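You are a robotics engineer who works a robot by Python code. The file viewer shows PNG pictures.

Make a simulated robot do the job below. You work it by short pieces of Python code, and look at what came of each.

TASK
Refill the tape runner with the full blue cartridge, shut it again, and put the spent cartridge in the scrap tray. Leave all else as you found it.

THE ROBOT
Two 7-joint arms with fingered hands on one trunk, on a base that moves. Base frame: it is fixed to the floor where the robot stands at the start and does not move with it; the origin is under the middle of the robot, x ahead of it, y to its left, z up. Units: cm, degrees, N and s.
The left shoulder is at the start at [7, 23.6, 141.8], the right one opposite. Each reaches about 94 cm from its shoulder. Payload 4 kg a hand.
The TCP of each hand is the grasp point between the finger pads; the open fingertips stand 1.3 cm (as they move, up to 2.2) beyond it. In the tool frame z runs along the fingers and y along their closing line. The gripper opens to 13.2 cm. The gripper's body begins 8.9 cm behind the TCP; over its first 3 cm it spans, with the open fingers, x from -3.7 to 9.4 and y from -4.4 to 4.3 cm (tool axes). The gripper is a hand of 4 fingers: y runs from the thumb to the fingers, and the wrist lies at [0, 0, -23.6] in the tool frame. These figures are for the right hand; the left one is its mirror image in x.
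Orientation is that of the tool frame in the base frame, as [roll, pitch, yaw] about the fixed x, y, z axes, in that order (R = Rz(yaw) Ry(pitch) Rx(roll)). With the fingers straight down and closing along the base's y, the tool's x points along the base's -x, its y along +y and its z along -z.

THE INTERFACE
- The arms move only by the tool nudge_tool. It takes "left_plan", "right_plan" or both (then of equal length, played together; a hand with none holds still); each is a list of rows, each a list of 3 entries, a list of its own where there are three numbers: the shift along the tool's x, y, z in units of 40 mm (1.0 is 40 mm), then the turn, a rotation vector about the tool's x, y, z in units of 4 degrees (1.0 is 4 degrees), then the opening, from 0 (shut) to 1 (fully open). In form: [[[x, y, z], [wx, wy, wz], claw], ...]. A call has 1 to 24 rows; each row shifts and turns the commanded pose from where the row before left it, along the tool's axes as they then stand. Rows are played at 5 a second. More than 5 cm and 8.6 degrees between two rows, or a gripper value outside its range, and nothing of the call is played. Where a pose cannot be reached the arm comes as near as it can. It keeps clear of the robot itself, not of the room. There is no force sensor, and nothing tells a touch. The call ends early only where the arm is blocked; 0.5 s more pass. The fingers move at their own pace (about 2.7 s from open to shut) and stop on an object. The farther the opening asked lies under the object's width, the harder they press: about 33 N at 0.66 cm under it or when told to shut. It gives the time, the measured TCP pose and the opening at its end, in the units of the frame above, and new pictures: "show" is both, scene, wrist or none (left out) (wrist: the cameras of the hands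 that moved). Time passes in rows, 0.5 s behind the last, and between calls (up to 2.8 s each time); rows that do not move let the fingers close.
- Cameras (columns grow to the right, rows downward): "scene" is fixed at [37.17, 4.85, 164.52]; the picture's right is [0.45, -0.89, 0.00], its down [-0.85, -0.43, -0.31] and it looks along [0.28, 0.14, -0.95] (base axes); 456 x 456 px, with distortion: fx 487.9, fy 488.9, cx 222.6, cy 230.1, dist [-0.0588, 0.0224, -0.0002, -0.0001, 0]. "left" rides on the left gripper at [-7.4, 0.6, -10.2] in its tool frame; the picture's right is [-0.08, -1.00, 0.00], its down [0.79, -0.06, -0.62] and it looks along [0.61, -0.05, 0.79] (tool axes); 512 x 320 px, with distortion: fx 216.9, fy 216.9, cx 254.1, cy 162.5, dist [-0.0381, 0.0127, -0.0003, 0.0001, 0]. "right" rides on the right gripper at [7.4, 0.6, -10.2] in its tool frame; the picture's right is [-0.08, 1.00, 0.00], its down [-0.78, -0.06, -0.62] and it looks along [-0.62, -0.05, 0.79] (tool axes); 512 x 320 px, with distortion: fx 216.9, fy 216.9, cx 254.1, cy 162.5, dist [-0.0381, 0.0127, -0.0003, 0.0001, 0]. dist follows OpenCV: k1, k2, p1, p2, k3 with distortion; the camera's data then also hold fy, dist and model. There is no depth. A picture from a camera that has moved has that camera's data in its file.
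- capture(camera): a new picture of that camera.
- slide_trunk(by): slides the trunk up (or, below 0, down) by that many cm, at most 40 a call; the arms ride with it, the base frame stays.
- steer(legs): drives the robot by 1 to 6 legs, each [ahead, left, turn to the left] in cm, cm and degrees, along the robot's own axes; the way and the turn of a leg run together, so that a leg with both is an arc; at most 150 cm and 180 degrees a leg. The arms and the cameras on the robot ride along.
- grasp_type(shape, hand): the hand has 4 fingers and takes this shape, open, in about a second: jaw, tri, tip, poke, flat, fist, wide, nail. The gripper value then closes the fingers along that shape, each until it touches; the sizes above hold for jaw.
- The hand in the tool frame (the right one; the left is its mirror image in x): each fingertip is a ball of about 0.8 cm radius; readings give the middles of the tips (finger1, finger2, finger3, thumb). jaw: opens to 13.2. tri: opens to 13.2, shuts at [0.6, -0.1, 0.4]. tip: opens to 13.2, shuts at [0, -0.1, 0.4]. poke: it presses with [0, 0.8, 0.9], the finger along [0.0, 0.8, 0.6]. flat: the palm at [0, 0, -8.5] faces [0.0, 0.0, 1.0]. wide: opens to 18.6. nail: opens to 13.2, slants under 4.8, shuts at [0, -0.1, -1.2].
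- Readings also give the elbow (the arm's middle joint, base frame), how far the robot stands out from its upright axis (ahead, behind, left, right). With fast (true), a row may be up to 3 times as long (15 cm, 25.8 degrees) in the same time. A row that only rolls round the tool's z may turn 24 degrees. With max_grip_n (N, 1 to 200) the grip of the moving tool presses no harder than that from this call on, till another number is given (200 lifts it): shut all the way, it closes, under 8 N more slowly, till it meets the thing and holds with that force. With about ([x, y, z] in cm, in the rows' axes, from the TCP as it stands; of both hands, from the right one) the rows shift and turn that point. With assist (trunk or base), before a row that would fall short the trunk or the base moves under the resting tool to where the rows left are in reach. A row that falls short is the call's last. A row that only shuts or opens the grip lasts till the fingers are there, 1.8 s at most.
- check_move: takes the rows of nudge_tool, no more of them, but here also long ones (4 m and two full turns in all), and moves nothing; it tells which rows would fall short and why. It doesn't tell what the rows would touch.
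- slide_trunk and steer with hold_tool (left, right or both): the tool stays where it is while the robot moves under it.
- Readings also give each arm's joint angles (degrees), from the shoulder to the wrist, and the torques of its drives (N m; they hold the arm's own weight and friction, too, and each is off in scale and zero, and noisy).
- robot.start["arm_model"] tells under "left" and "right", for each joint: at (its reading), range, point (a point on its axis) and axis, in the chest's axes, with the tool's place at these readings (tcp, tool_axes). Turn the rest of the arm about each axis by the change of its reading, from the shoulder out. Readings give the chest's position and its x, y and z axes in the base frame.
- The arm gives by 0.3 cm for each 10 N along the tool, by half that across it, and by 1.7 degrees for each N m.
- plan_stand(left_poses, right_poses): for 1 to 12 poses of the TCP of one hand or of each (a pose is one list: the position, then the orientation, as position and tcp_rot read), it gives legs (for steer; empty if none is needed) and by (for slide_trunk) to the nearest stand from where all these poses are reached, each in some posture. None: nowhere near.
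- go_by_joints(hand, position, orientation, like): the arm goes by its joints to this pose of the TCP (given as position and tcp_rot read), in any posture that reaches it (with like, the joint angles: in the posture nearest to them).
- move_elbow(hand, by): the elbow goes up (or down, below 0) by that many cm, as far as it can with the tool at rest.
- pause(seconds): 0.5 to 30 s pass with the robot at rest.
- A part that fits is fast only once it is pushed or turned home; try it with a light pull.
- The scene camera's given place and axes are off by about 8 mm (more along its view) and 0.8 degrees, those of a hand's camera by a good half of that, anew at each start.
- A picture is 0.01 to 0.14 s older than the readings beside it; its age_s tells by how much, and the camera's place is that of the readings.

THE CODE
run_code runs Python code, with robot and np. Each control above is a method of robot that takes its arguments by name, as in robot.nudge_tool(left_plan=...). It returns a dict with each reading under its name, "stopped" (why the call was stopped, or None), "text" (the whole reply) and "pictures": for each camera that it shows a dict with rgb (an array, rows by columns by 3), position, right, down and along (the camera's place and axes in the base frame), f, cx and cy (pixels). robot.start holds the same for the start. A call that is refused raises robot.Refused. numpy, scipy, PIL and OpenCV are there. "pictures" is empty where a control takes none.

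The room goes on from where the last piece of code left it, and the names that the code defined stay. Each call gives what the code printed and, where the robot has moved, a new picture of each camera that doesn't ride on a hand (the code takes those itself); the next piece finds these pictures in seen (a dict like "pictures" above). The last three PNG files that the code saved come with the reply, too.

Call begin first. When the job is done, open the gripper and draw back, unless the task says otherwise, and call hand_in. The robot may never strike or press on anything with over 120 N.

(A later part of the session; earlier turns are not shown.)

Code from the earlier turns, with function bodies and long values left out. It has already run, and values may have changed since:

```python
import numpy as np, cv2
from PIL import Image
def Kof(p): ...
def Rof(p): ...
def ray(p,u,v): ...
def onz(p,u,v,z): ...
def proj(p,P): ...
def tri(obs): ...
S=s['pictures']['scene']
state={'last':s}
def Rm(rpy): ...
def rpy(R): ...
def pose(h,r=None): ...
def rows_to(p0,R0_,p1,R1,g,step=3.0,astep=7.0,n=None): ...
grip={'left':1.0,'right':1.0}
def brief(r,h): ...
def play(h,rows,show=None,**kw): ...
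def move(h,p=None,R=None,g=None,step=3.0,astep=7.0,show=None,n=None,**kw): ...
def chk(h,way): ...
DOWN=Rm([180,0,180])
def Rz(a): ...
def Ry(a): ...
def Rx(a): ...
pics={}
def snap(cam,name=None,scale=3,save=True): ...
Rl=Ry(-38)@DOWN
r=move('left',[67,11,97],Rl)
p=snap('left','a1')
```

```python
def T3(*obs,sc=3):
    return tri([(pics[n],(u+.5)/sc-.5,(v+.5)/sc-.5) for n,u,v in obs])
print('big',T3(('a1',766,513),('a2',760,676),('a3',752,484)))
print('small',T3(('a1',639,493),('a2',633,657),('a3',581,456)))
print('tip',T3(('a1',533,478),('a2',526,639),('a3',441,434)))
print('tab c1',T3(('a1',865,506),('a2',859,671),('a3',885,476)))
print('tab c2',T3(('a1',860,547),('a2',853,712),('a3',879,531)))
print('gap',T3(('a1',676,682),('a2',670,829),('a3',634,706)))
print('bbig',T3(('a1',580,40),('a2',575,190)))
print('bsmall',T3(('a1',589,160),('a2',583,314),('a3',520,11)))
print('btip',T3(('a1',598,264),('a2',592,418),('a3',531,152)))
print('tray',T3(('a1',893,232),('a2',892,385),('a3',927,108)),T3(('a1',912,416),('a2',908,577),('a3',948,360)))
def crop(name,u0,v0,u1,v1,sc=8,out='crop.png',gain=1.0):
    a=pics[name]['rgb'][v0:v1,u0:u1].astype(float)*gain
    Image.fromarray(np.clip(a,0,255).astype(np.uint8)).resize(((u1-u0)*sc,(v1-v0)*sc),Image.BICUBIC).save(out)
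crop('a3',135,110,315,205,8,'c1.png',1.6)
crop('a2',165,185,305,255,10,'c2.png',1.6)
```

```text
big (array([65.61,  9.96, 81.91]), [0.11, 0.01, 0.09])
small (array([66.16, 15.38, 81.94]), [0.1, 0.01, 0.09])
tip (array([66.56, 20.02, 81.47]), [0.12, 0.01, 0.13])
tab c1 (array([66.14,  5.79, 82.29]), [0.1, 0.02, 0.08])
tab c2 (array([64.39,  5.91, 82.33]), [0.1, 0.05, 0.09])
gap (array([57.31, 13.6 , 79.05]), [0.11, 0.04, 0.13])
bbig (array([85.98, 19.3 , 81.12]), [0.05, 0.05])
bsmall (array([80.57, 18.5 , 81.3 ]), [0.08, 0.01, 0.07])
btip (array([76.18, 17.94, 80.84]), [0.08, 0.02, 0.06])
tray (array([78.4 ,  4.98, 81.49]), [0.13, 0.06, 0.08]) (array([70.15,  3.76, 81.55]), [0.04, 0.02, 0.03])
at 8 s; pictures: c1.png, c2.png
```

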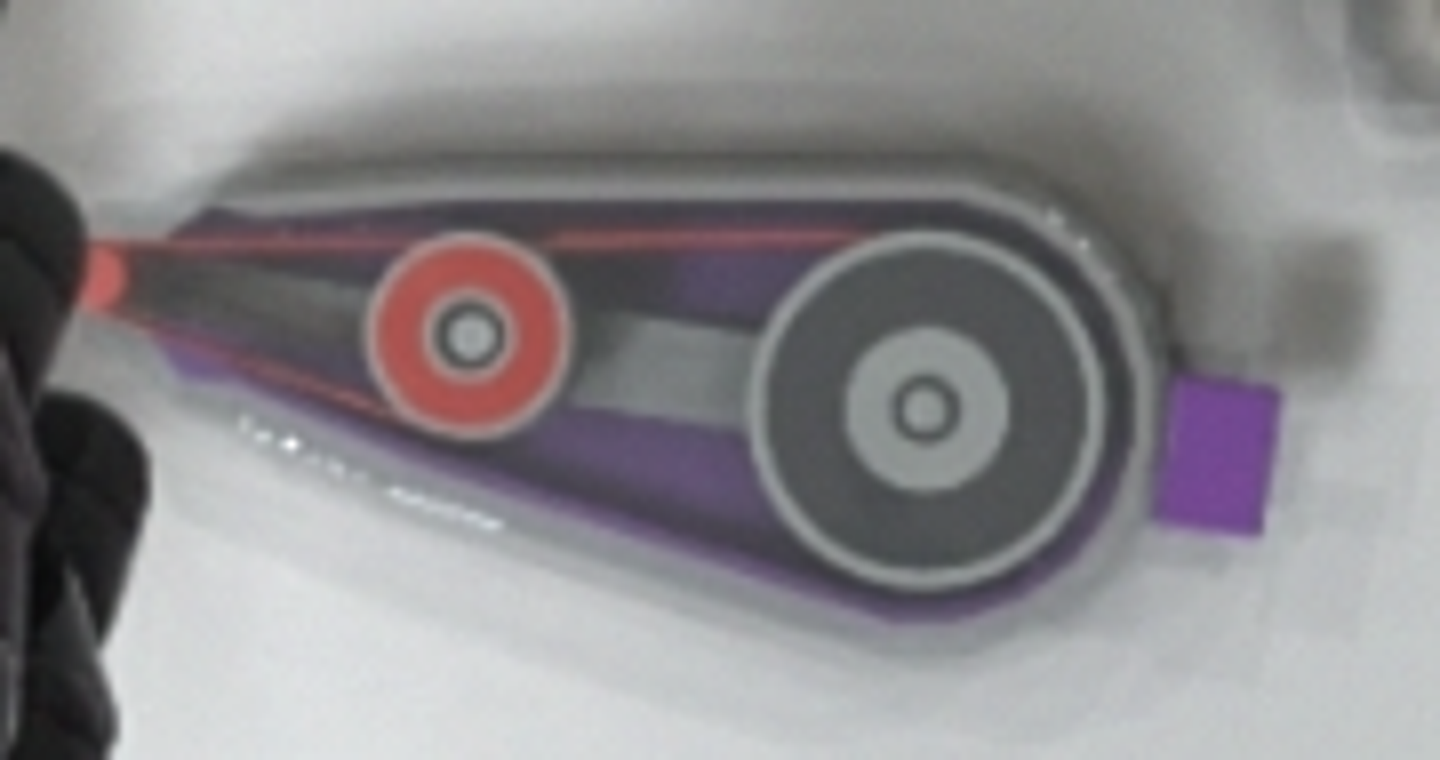

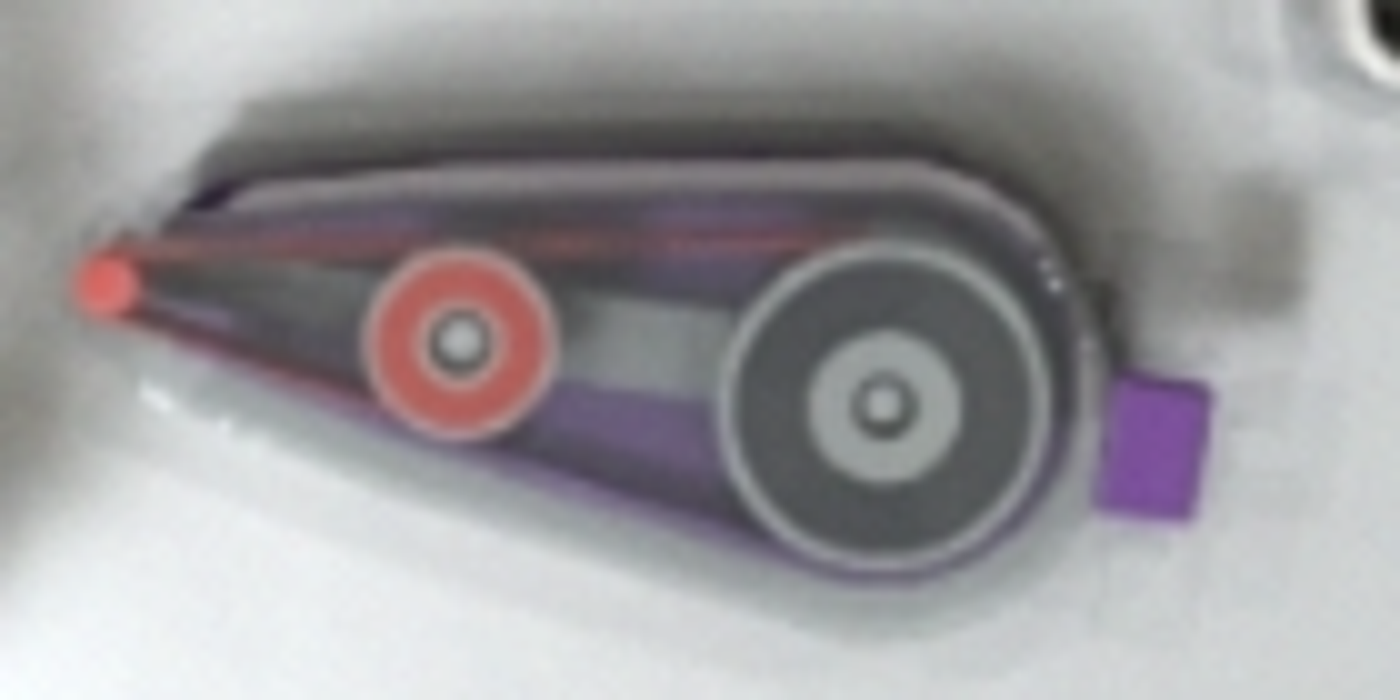

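```python
move('left',[66,12,99],Rl); move('left',[65,36,100],Ry(-25)@DOWN)
Rr=Ry(-30)@DOWN
r=chk('right',[([58,-5,96],Ry(-15)@DOWN),([58,11,92],Rr),([58,12,86],Rr)])
if 'short' not in r['text']:
    move('right',[58,-5,96],Ry(-15)@DOWN);move('right',[58,11,92],Rr);r=move('right',[58,12,86],Rr)
    print(r['text']); snap('right','b1')
```

```text
t 9.5 left [65.88, 12.01, 99.08] [-179.7, 38.3, -179.7] w 13.19 stop None
t 12.1 left [65.31, 36.02, 100.06] [179.7, 25.1, 179.4] w 13.19 stop None
every row is in reach
right fingertips at the last pose, as now bent (base frame): [[56.2, 19.4, 84.6], [58.2, 19.4, 85.7], [60.2, 19.4, 86.9], [58.1, 4.5, 85.8]]
t 13.6 right [57.95, -5.04, 96.06] [180.0, 14.9, 179.6] w 13.18 stop None
t 15.4 right [58.03, 11.02, 91.91] [179.8, 30.0, -179.7] w 13.18 stop None
t 17.0 right [57.84, 12.04, 86.25] [179.9, 29.9, 179.9] w 13.18 stop None
time: 17.0
left_position: [65.32, 36.06, 100.0]
left_tcp_rot: [179.7, 25.1, 179.5]
left_gripper_width: 13.19
left_shape: jaw
left_fingertips: [[-2.3, 7.4, 0.5], [0.03, 7.43, 0.49], [2.29, 7.41, 0.53], [0.0, -7.63, 0.33]]
left_joint angles: [22.2, -1.1, 17.0, 92.3, 11.7, -89.0, 60.7]
left_joint torques: [19.05, 1.3, 0.3, 8.37, -0.15, 0.08, 0.01]
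left_elbow: [23.0, 23.79, 110.7]
right_position: [57.84, 12.04, 86.25]
right_tcp_rot: [179.9, 29.9, 179.9]
right_gripper_width: 13.18
right_shape: jaw
right_fingertips: [[2.3, 7.36, 0.49], [0.03, 7.4, 0.47], [-2.39, 7.39, 0.49], [-0.08, -7.49, 0.37]]
right_joint angles: [30.7, -5.7, -64.3, 64.3, 5.6, -69.6, -30.7]
right_joint torques: [13.08, -8.61, 4.64, 8.12, 0.64, 0.35, 0.21]
right_elbow: [25.35, -17.08, 113.07]
right joints allow a turn about the tool's z of: [30.0, -260.0]
trunk travel left (down, up): [-89.7, 4.3]
robot x, y, heading: [0.15, -0.31, 0.3]
stands out: [69.1, 28.8, 44.3, 29.7]
chest position: [0.49, 0.1, 141.72]
chest axes: [[1.0, 0.0, -0.0033], [0.0, 1.0, -0.0011], [0.0033, 0.0011, 1.0]]
at 17 s; pictures: scene, b1.png
```

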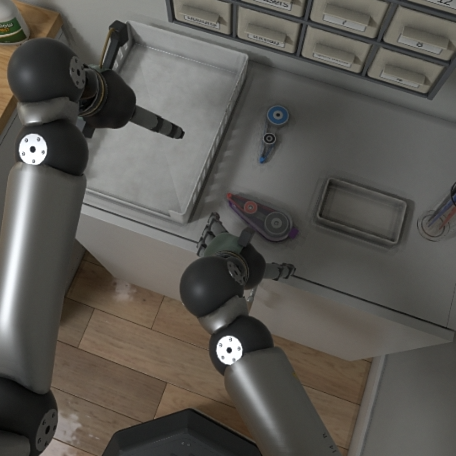

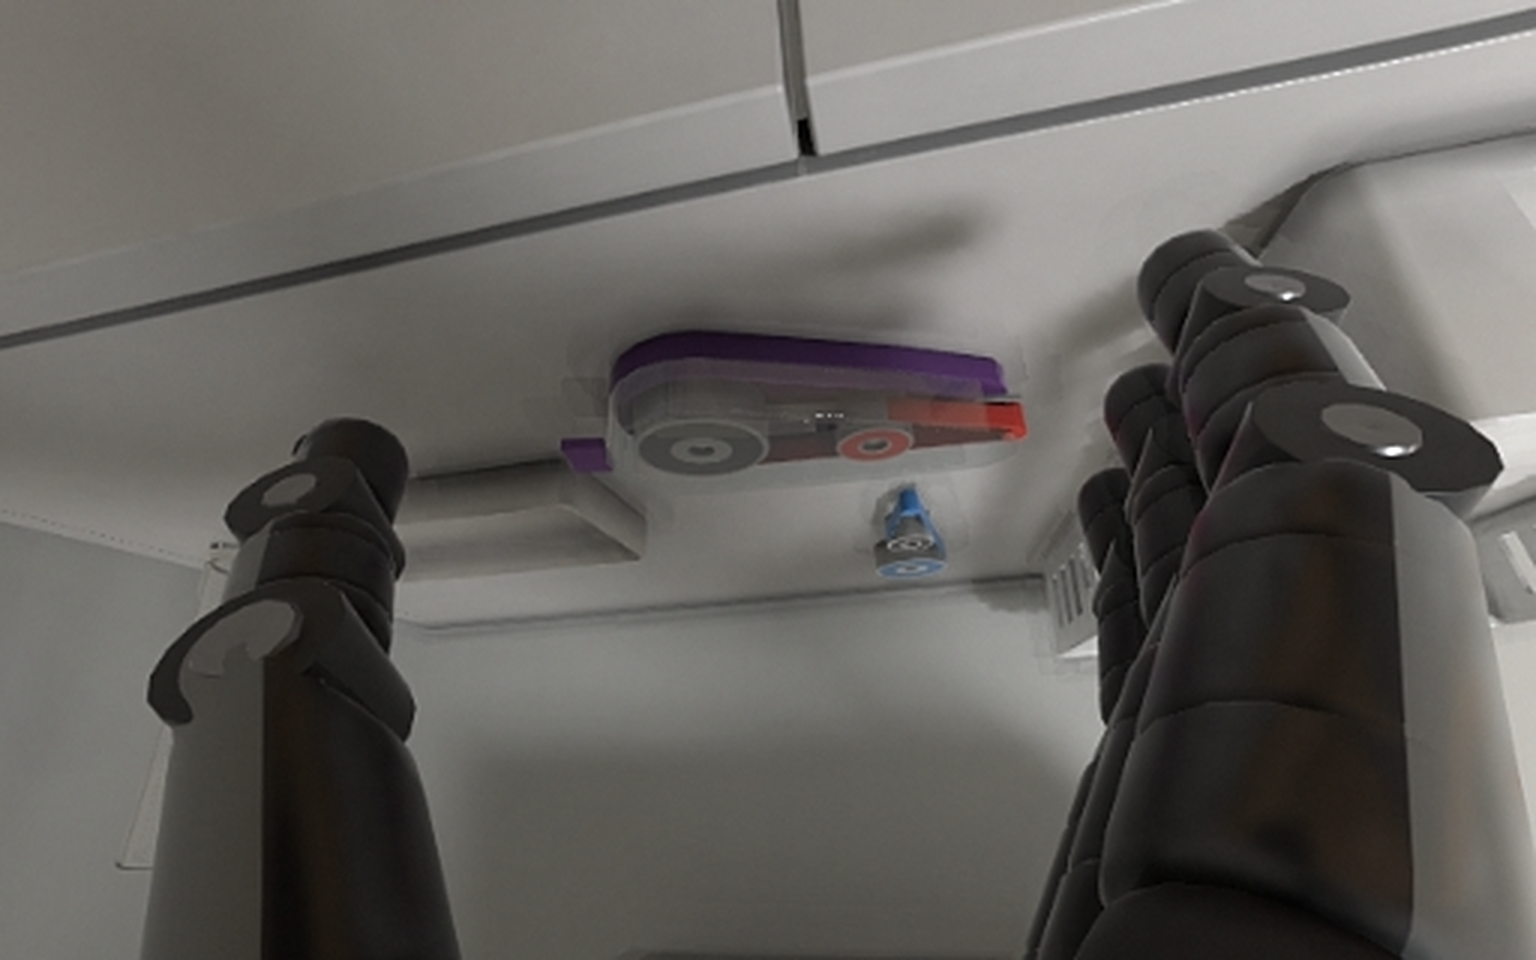

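```python
def crop(name,u0,v0,u1,v1,sc=8,out='crop.png',gain=1.0,rot=False):
    a=pics[name]['rgb'][v0:v1,u0:u1].astype(float)*gain
    im=Image.fromarray(np.clip(a,0,255).astype(np.uint8)).resize(((u1-u0)*sc,(v1-v0)*sc),Image.BICUBIC)
    if rot: im=im.rotate(180)
    im.save(out)
crop('b1',175,95,355,175,8,'c1.png',1.8,True)
Rr2=Ry(-42)@DOWN
r=chk('right',[([60,11.5,84.5],Rr2)])
if 'short' not in r['text']:
    r=move('right',[60,11.5,84.5],Rr2); snap('right','b2')
```

```text
every row is in reach
right fingertips at the last pose, as now bent (base frame): [[58.7, 18.9, 82.5], [60.4, 18.9, 84.1], [62.1, 18.9, 85.6], [60.3, 4.0, 84.2]]
t 17.9 right [60.04, 11.47, 84.47] [-179.7, 42.4, -179.7] w 13.18 stop None
at 18 s; pictures: scene, c1.png, b2.png
```

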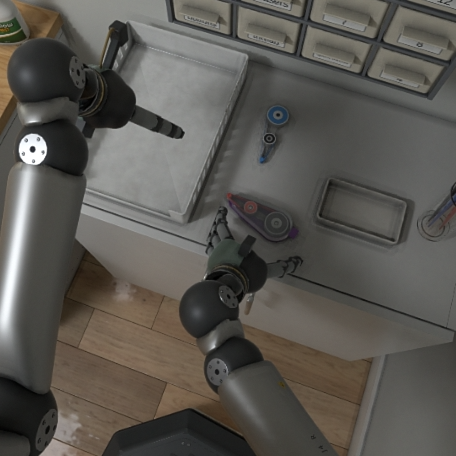

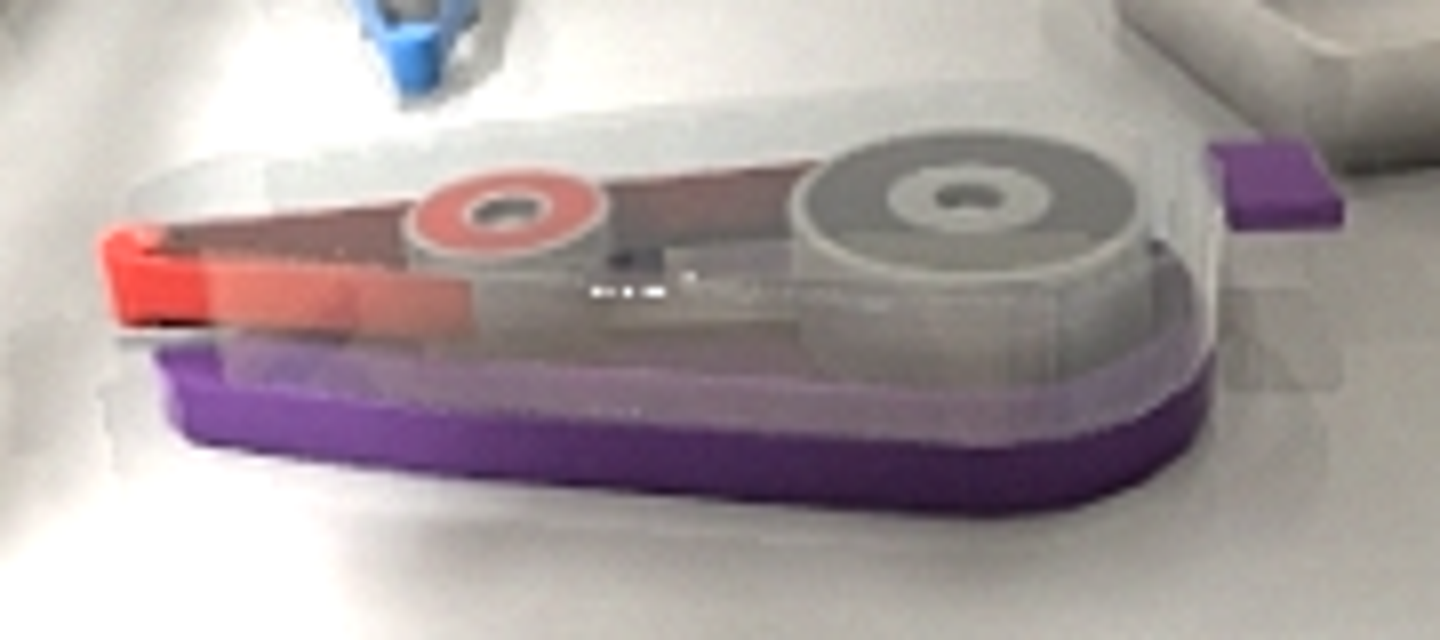

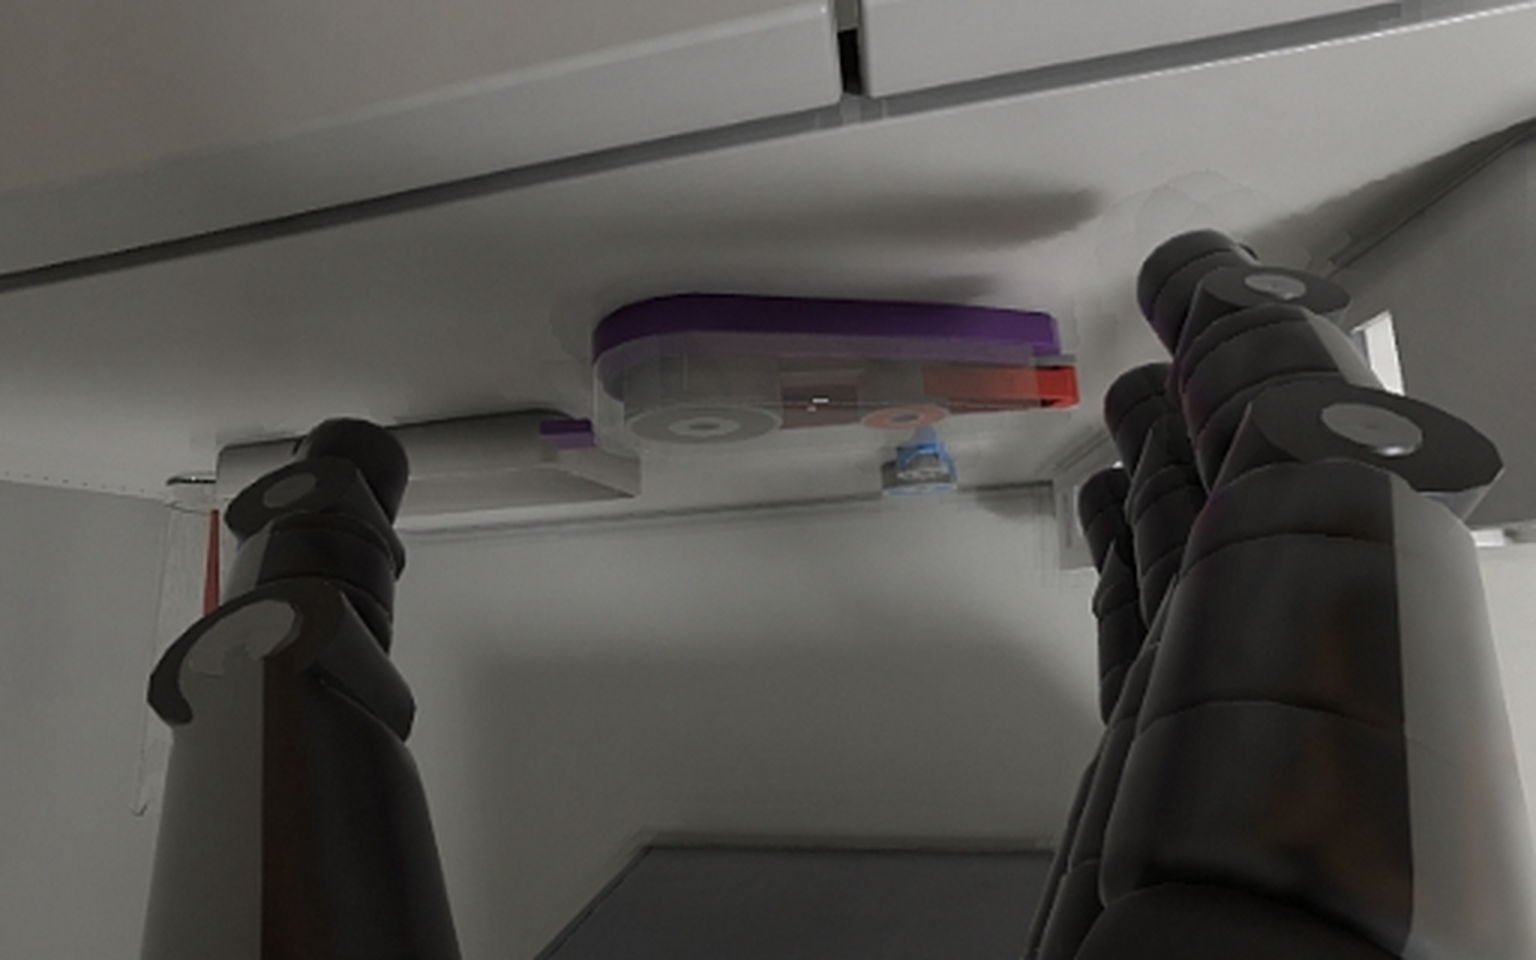

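```python
crop('b2',170,85,370,165,7,'c1.png',2.0,True)
print('big',T3(('a1',766,513),('a2',760,676),('a3',752,484),('b1',702,450),('b2',705,426)))
print('small',T3(('a1',639,493),('a2',633,657),('a3',581,456),('b1',875,445),('b2',904,417)))
print('big R',T3(('b1',702,450),('b2',705,426)))
print('small R',T3(('b1',875,445),('b2',904,417)))
print('gap R',T3(('b1',803,174),('b2',848,125)))
print('gap',T3(('a1',676,682),('a2',670,829),('a3',634,706),('b1',808,155),('b2',853,95)))
print('bbig',T3(('a1',580,40),('a2',575,190),('b1',911,568)))
print('bsmall',T3(('a1',589,160),('a2',583,314),('a3',520,11),('b1',910,544)))
print('tab c2',T3(('a1',860,547),('a2',853,712),('a3',879,531),('b1',561,447),('b2',541,433)))
print('rack', T3(('b2',650,846),('b1',630,955)))
```

```text
big (array([65.6 ,  9.82, 81.94]), [0.16, 0.15, 0.17, 0.24, 0.19])
small (array([66.15, 15.37, 81.9 ]), [0.11, 0.01, 0.09, 0.08, 0.04])
big R (array([65.02,  9.7 , 82.16]), [0.02, 0.02])
small R (array([65.65, 15.26, 82.08]), [0.02, 0.02])
gap R (array([56.75, 13.2 , 79.76]), [0.02, 0.02])
gap (array([57.21, 13.53, 78.78]), [0.13, 0.08, 0.19, 0.18, 0.12])
bbig (array([86.06, 19.35, 80.98]), [0.04, 0.06, 0.01])
bsmall (array([80.68, 18.57, 81.06]), [0.07, 0.04, 0.1, 0.03])
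tab c2 (array([64.29,  5.67, 82.14]), [0.17, 0.24, 0.25, 0.32, 0.31])
rack (array([ 90.99,   1.44, 102.1 ]), [0.32, 0.32])
at 18 s; pictures: c1.png
```

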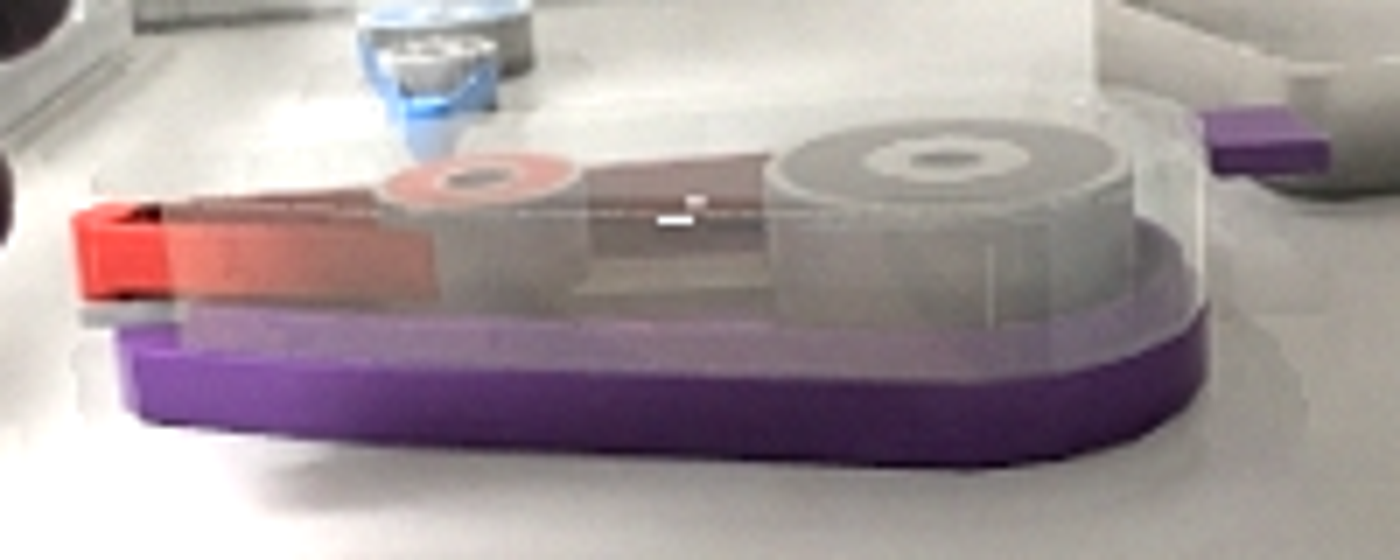

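```python
print('skirt',onz(S,1110/3,1100/3,0),onz(S,1035/3,1360/3,0))
print('left cab floor',onz(S,150/3,990/3,0), 'cab floor',onz(S,690/3,955/3,3))
for z in (98,102,106): print('rack front',z,onz(S,510/3,66/3,z),onz(S,1290/3,298/3,z))
for x in (97,99,101):
    o,d=ray(pics['b2'],650/3,846/3); print(o+d*(x-o[0])/d[0])
move('right',[57,11,92],Rr); move('right',[55,-5,95],Ry(-10)@DOWN); move('right',[52,-15,96],Ry(-5)@DOWN)
r=chk('left',[([54,27,98],Ry(-10)@DOWN)])
if 'short' not in r['text']: r=move('left',[54,27,98],Ry(-10)@DOWN)
```

```text
skirt [ 64.83 -35.33   0.  ] [ 36.84 -38.19   0.  ]
left cab floor [27.55 64.85  0.  ] cab floor [58.01 12.65  3.  ]
rack front 98 [85.4  39.11 98.  ] [90.96 -5.06 98.  ]
rack front 102 [ 82.5   37.05 102.  ] [ 87.73  -4.46 102.  ]
rack front 106 [ 79.6   34.99 106.  ] [ 84.49  -3.87 106.  ]
[ 97.     0.4  104.18]
[ 99.    -0.07 104.88]
[101.    -0.54 105.58]
t 18.9 right [56.86, 10.9, 91.95] [179.8, 29.7, 179.9] w 13.18 stop None
t 20.6 right [55.06, -4.8, 95.08] [179.7, 10.1, 180.0] w 13.18 stop None
t 21.8 right [51.99, -15.14, 95.92] [-179.7, 5.1, 179.9] w 13.18 stop None
every row is in reach
left fingertips at the last pose, as now bent (base frame): [[56.2, 34.5, 97.9], [53.9, 34.5, 97.5], [51.7, 34.5, 97.1], [54.0, 19.5, 97.6]]
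t 23.3 left [53.88, 27.17, 98.08] [-179.8, 10.1, -179.6] w 13.19 stop None
at 23 s; pictures: scene
```

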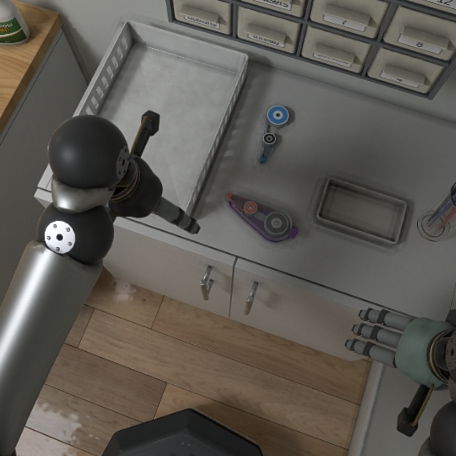

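```python
r=robot.steer(legs=[[0,10,0],[15,0,0]]); state['last']=r; print(r['text'])
for k,v in r['pictures'].items(): print(k,{a:b for a,b in v.items() if a!='rgb'})
```

```text
time: 26.1
left_position: [69.01, 37.31, 98.05]
left_tcp_rot: [-179.8, 9.8, -179.6]
left_gripper_width: 13.19
left_shape: jaw
left_fingertips: [[-2.3, 7.4, 0.5], [0.03, 7.43, 0.49], [2.29, 7.41, 0.53], [0.0, -7.63, 0.33]]
left_joint angles: [10.2, 3.8, -0.1, 106.3, 13.8, -107.0, 77.2]
left_joint torques: [15.0, 1.02, 2.26, 8.13, 0.08, -0.14, 0.05]
left_elbow: [30.99, 36.07, 108.19]
right_position: [67.03, -4.91, 96.02]
right_tcp_rot: [-179.6, 5.0, 179.9]
right_gripper_width: 13.18
right_shape: jaw
right_fingertips: [[2.3, 7.36, 0.49], [0.03, 7.4, 0.47], [-2.39, 7.39, 0.49], [-0.08, -7.49, 0.37]]
right_joint angles: [10.1, -3.2, -8.5, 103.2, -9.0, -108.8, -72.6]
right_joint torques: [10.82, -2.44, 0.77, 8.58, -0.05, 0.07, 0.23]
right_elbow: [31.28, -10.92, 108.2]
trunk travel left (down, up): [-89.8, 4.2]
robot x, y, heading: [15.1, 10.31, -0.2]
stands out: [61.7, 28.8, 35.5, 29.6]
chest position: [15.41, 10.25, 141.74]
chest axes: [[1.0, 0.0011, -0.0034], [-0.0011, 1.0, -0.0004], [0.0034, 0.0004, 1.0]]
scene {'position': array([ 37.17,   4.85, 164.52]), 'right': array([ 0.45, -0.89,  0.  ]), 'down': array([-0.85, -0.43, -0.31]), 'along': array([ 0.28,  0.14, -0.95]), 'f': 487.9, 'cx': 222.6, 'cy': 230.1, 'fy': 488.9, 'dist': array([-0.06,  0.02, -0.  , -0.  ,  0.  ]), 'model': 'radial', 'age_s': 0.027}
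at 26 s; pictures: scene
```

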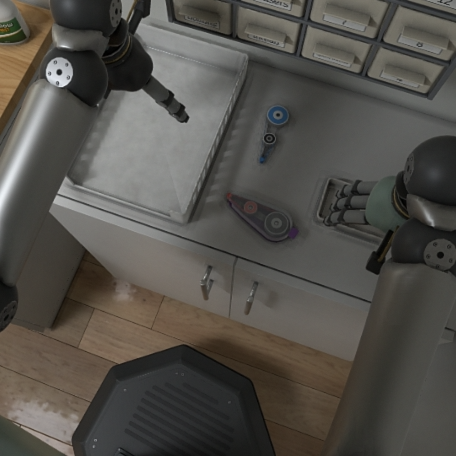

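```python
def setg(h,g,n=1,**kw):
    grip[h]=g
    r=robot.nudge_tool(**{h+'_plan':[[[0,0,0],[0,0,0],g]]*n},**kw); state['last']=r
    print(h,'g',g,'w',r[h+'_gripper_width'],r[h+'_fingertips'],r[h+'_position'],r['stopped']); return r
def shape(h,sh):
    r=robot.grasp_type(shape=sh,hand=h); state['last']=r; grip[h]=1.0
    print(h,sh,r[h+'_gripper_width'],r[h+'_fingertips']); return r
for sh in ['tri','tip']:
    shape('left',sh)
    for g in [0.55,0.33]:
        setg('left',g)
    snap('left','sh_'+sh,2)
shape('left','jaw');setg('left',0.55);setg('left',0.33); snap('left','sh_jaw',2)
```

```text
left tri 13.19 [[-2.3, 7.4, 0.5], [0.03, 7.43, 0.49], [2.29, 10.09, -1.07], [-0.06, -7.68, 0.26]]
left g 0.55 w 7.38 [[-2.25, 4.32, 0.58], [-0.04, 4.31, 0.58], [2.28, 10.26, -1.06], [0.1, -4.78, 0.41]] [68.89, 37.34, 98.07] None
left g 0.33 w 4.3 [[-2.33, 2.95, 0.48], [0.04, 2.95, 0.44], [2.35, 10.15, -1.25], [0.01, -3.19, 0.46]] [68.89, 37.34, 98.07] None
left tip 13.09 [[-2.32, 10.01, -1.01], [-0.01, 7.27, 0.55], [2.29, 10.38, -1.19], [0.05, -7.42, 0.39]]
left g 0.55 w 7.28 [[-2.3, 9.95, -0.89], [0.03, 4.35, 0.53], [2.37, 10.18, -1.16], [-0.07, -4.6, 0.38]] [68.89, 37.34, 98.07] None
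left g 0.33 w 4.26 [[-2.27, 10.05, -1.01], [0.0, 2.94, 0.52], [2.41, 10.2, -1.1], [0.02, -3.2, 0.34]] [68.89, 37.34, 98.07] None
left jaw 13.18 [[-2.36, 7.5, 0.54], [0.02, 7.31, 0.58], [2.36, 7.47, 0.54], [-0.01, -7.45, 0.48]]
left g 0.55 w 7.34 [[-2.29, 4.31, 0.52], [0.06, 4.32, 0.43], [2.33, 4.36, 0.51], [0.01, -4.73, 0.4]] [68.89, 37.34, 98.07] None
left g 0.33 w 4.34 [[-2.34, 2.89, 0.49], [-0.01, 3.03, 0.55], [2.34, 2.98, 0.6], [-0.03, -3.1, 0.44]] [68.89, 37.34, 98.07] None
at 38 s; pictures: scene, sh_tri.png, sh_tip.png, sh_jaw.png
```

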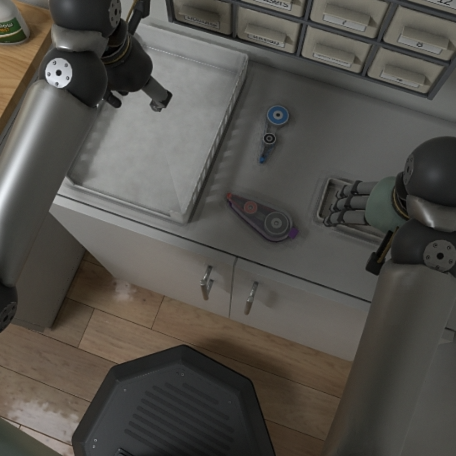

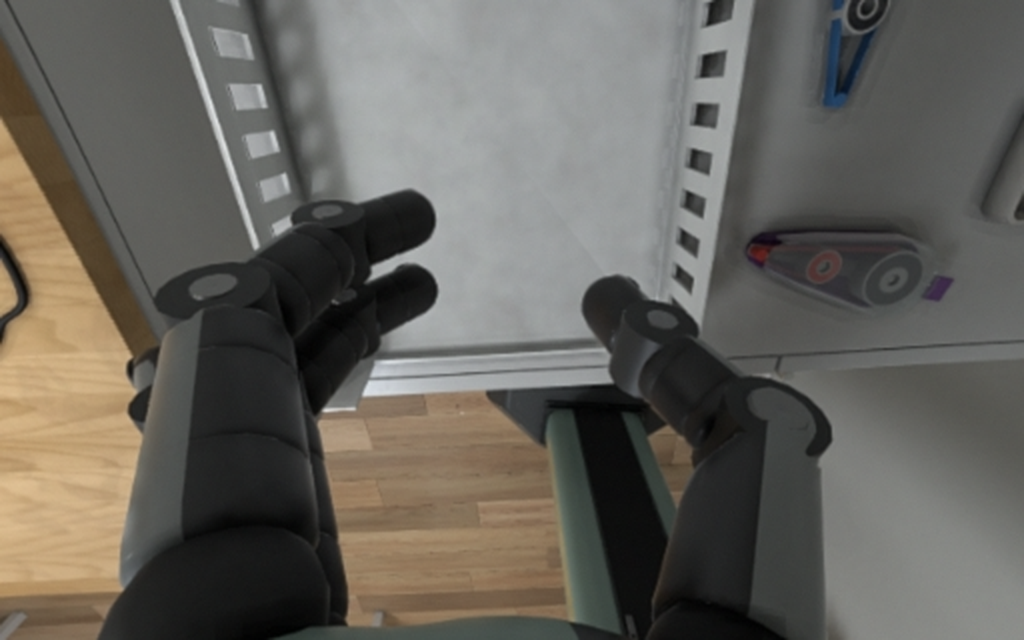

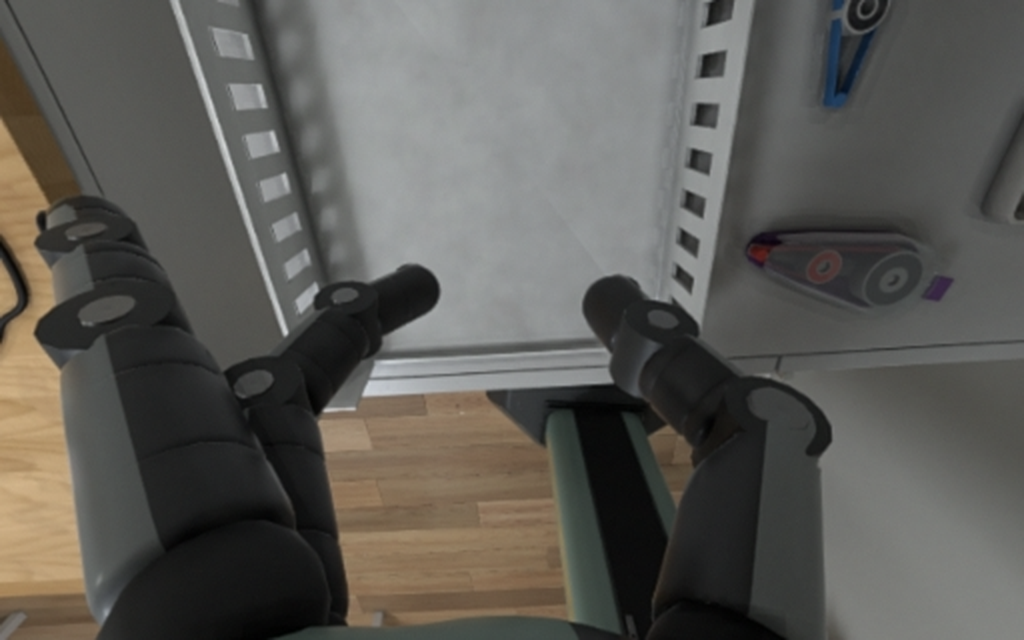

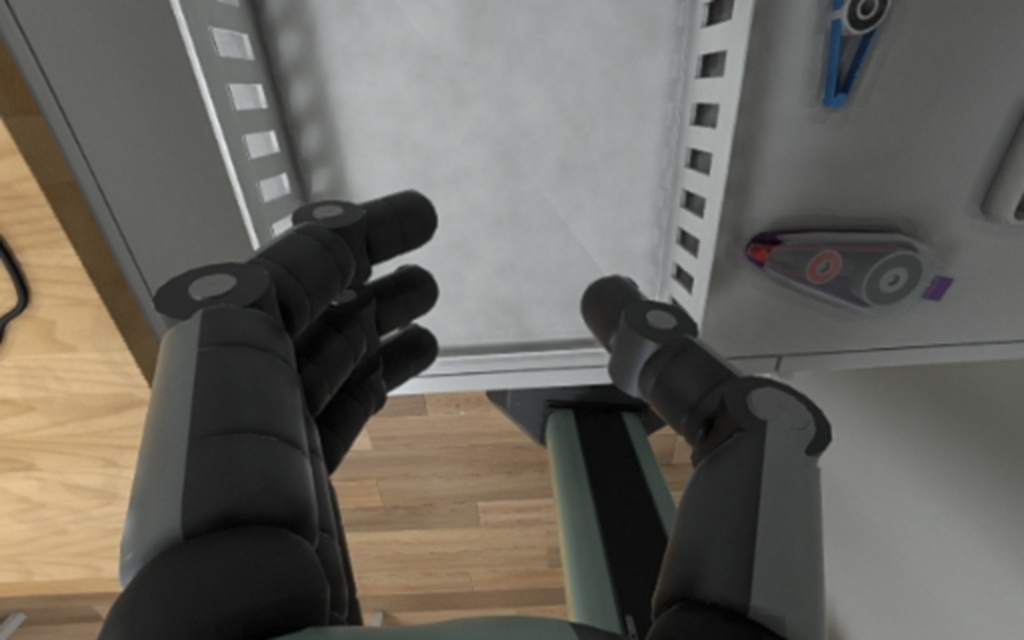

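```python
def go(h,way,**kw):
    p0,R0_=pose(h);rows=[]
    for p,R in way:
        p=np.array(p,float); rows+=rows_to(p0,R0_,p,R,grip[h],n=1);p0,R0_=p,R
    c=robot.check_move(**{h+'_plan':rows})
    if 'short' in c['text']:
        print('NOT MOVED:',c['text']); return None
    for p,R in way:
        r=move(h,p,R,**kw)
        if r['stopped']: return None
    return r
def ORI(yaw,tilt=0,lean=0):
    # yaw about vertical from DOWN; tilt>0: fingers point toward tool -x side (forward at yaw 0)
    return Rz(yaw)@Ry(-tilt)@Rx(lean)@DOWN
poses={}
def shot(h,name,save=False,scale=3):
    r=robot.capture(camera=h); p=r['pictures'][h]; pics[name]=p
    poses[name]=(h,)+pose(h, r if h+'_position' in r else None)
    if save: Image.fromarray(p['rgb']).resize((512*scale,320*scale),Image.LANCZOS).save(name+'.png')
    return p
setg('left',1.0)
go('right',[([64,-15,96],ORI(0,0))])
for i,way in enumerate([[([72,24,96],ORI(-10,25)),([76,14,93],ORI(-15,35))],
                        [([70,13,90],ORI(-30,30))],
                        [([68,13,90],ORI(-60,25))],
                        [([66,12,88],ORI(-96,15))]]):
    if go('left',way): shot('left','l%d'%i,True,2); print(state['last']['left_joint angles'])
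```

```text
left g 1.0 w 13.21 [[-2.21, 7.42, 0.64], [-0.02, 7.36, 0.49], [2.24, 7.37, 0.53], [-0.05, -7.52, 0.42]] [68.89, 37.34, 98.07] None
t 41.6 right [64.13, -14.9, 95.97] [179.9, 0.0, 179.9] w 13.18 stop None
t 43.2 left [72.0, 23.82, 96.12] [179.9, 25.1, 169.7] w 13.21 stop None
t 45.1 left [76.09, 14.32, 92.81] [-179.9, 34.9, 165.3] w 13.21 stop None
[7.3, -4.4, -22.5, 93.8, 14.0, -66.8, 83.1]
t 46.1 left [69.98, 13.0, 90.11] [179.9, 30.5, 149.8] w 13.21 stop None
[-0.6, -8.0, -14.9, 98.4, -1.9, -70.6, 74.6]
t 49.5 left [67.9, 12.8, 89.78] [-179.4, 24.6, 120.2] w 13.21 stop None
[26.4, 17.3, -34.8, 86.7, -71.4, -47.9, 137.8]
t 51.3 left [66.11, 12.2, 88.05] [179.6, 15.0, 84.1] w 13.21 stop None
[47.2, 17.5, -62.1, 73.6, -76.8, -29.9, 122.3]
at 51 s; pictures: scene, l1.png, l2.png, l3.png
```

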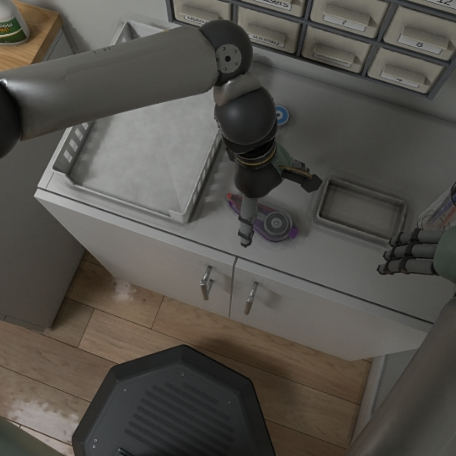

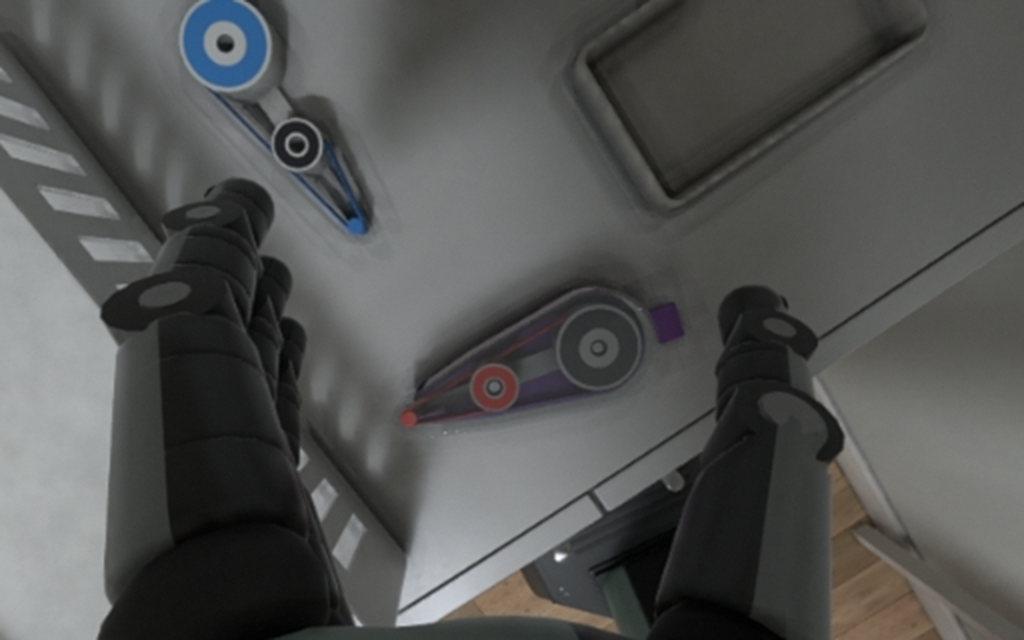

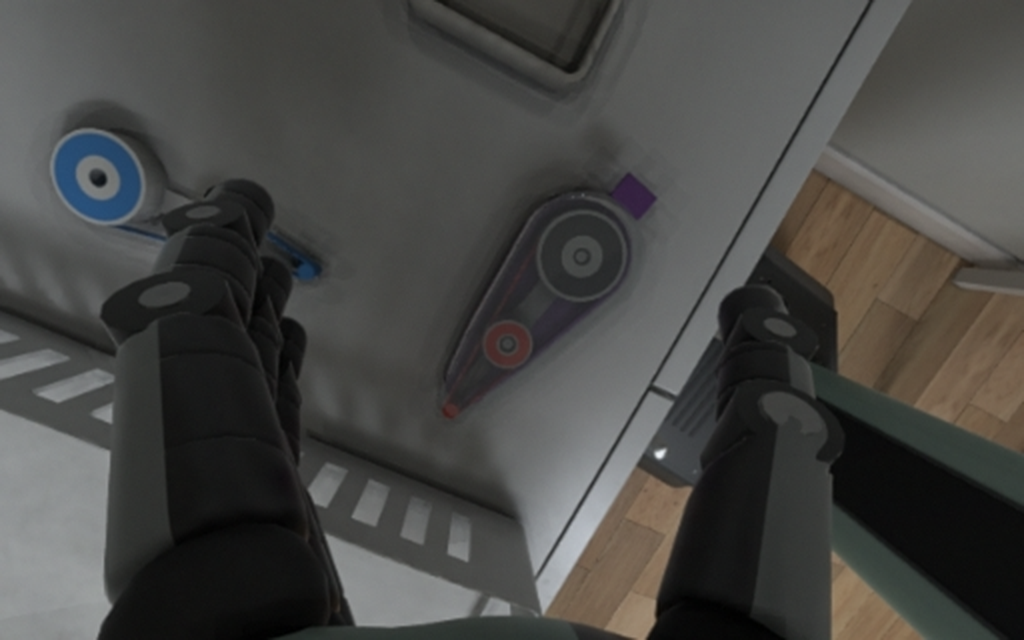

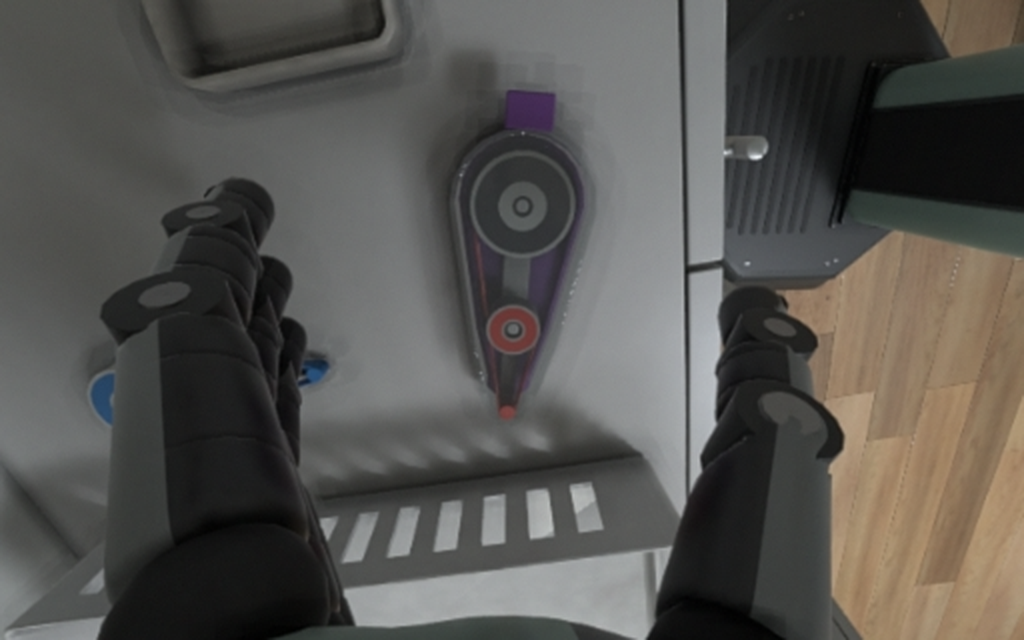

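```python
from scipy.ndimage import map_coordinates
from scipy.optimize import least_squares, minimize
if go('left',[([66,11,88],ORI(-96,0))]): shot('left','l4',True,2); print(state['last']['left_joint angles'])
if go('left',[([70,12,88],ORI(-60,0))]): shot('left','l5'); print(state['last']['left_joint angles'])
if go('left',[([68,13,91],ORI(-10,0))]): shot('left','l6',True,2); print(state['last']['left_joint angles'])
def ringfit(p,P0,r0,r1,search=0.8,N=(0,0,1),ang=None):
    img=p['rgb'].astype(float); P0=np.array(P0,float)
    N=np.array(N,float);N/=np.linalg.norm(N);e1=np.cross([0,1,0],N);e1/=np.linalg.norm(e1);e2=np.cross(N,e1)
    rr=np.linspace(r0,r1,max(6,int((r1-r0)/0.04)));th=np.linspace(0,2*np.pi,48,endpoint=False) if ang is None else ang
    off=(rr[:,None,None]*(np.cos(th)[None,:,None]*e1+np.sin(th)[None,:,None]*e2)).reshape(-1,3)
    def cost(d):
        uv=proj(p,P0+d[0]*e1+d[1]*e2+off)
        v=np.stack([map_coordinates(img[...,c],[uv[:,1],uv[:,0]],order=1,mode='nearest') for c in range(3)],-1).reshape(len(rr),len(th),3)
        return v.var(1).mean()/(v.reshape(-1,3).var(0).mean()+20)
    g=np.arange(-search,search+1e-6,0.1);best=min(((cost((a,b)),a,b) for a in g for b in g))
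    o=minimize(cost,best[1:],method='Nelder-Mead',options=dict(xatol=1e-3,fatol=1e-6,initial_simplex=np.array(best[1:])+np.array([[0,0],[.05,0],[0,.05]])))
    P=P0+o.x[0]*e1+o.x[1]*e2
    return proj(p,P)[0],P,o.fun
LM={'big':([65.6,9.9,81.93],0.3,2.1),'small':([66.15,15.37,81.92],0.3,1.15),'bbig':([86.05,19.35,81.0],0.3,2.1),'bsmall':([80.65,18.55,81.05],0.3,1.15)}
obs={}
def measure(names):
    for n in names:
        for k,(P,r0,r1) in LM.items():
            uv=proj(pics[n],P)[0]
            if not(8<uv[0]<504 and 8<uv[1]<312): continue
            uv,Q,c=ringfit(pics[n],P,r0,r1)
            print(n,k,uv,Q,round(c,3))
            if c<0.25: obs[(n,k)]=uv
measure(['l%d'%i for i in range(7)])
```

```text
t 52.5 left [66.04, 10.84, 88.07] [-179.9, 0.0, 84.2] w 13.21 stop None
[59.0, 7.4, -80.8, 66.0, -80.6, -29.9, 137.6]
t 54.6 left [70.04, 12.0, 87.97] [-179.8, -0.2, 120.0] w 13.21 stop None
[61.1, 5.3, -80.0, 55.7, -78.2, -27.3, 164.9]
NOT MOVED: left hand would fall short: row 1 (row 1: joint 5, 7 at its end (1 is at the shoulder); short by 3.0 cm and 38.0 degrees; another posture of the arm reaches the last pose; with assist the robot looks for a place from which the rows are in reach)
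left fingertips at the last pose, as now bent (base frame): [[71.5, 19.9, 90.5], [69.2, 20.3, 90.6], [66.9, 20.7, 90.6], [66.6, 5.6, 90.6]]
l0 big [306.78 237.63] [65.27  9.8  81.93] 0.045
l0 small [258.57 243.23] [65.82 15.3  81.92] 0.139
l0 bbig [187.82  73.  ] [85.96 19.26 81.  ] 0.016
l0 bsmall [204.44 120.23] [80.52 18.51 81.05] 0.03
l1 big [299.01 173.59] [65.41  9.93 81.93] 0.033
l1 small [246.8  193.36] [65.94 15.4  81.92] 0.071
l1 bbig [112.13  21.45] [85.93 19.36 81.  ] 0.046
l1 bsmall [147.91  71.98] [80.52 18.6  81.05] 0.028
l2 big [290.54 127.88] [65.39  9.83 81.93] 0.015
l2 small [253.35 171.84] [65.92 15.29 81.92] 0.073
l2 bbig [48.66 88.63] [85.88 19.23 81.  ] 0.037
l2 bsmall [112.39 126.35] [79.51 19.12 81.05] 0.264
l3 big [260.88 102.88] [65.51 10.01 81.93] 0.048
l3 small [256.19 164.74] [66.03 15.45 81.92] 0.097
l3 bbig [ 50.56 195.19] [87.09 18.48 81.  ] 0.731
l3 bsmall [111.11 206.4 ] [81.19 20.   81.05] 0.028
l4 big [261.91 101.09] [65.49 10.06 81.93] 0.04
l4 small [256.49 157.16] [66.01 15.53 81.92] 0.243
l4 bbig [100.09 201.43] [84.83 22.34 81.  ] 0.027
l4 bsmall [114.06 175.68] [81.3  18.26 81.05] 0.206
l5 big [313.32 122.27] [65.23 10.22 81.93] 0.178
l5 small [268.92 161.96] [65.76 15.71 81.92] 0.531
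l5 bbig [30.38 73.51] [85.81 19.7  81.  ] 0.032
l5 bsmall [103.82 101.96] [80.51 18.9  81.05] 0.763
Traceback (most recent call last):
  File "code18", line 30, in <module>
    measure(['l%d'%i for i in range(7)])
    ~~~~~~~^^^^^^^^^^^^^^^^^^^^^^^^^^^^^
  File "code18", line 25, in measure
    uv=proj(pics[n],P)[0]
            ~~~~^^^
KeyError: 'l6'
at 55 s; pictures: scene, l4.png
```

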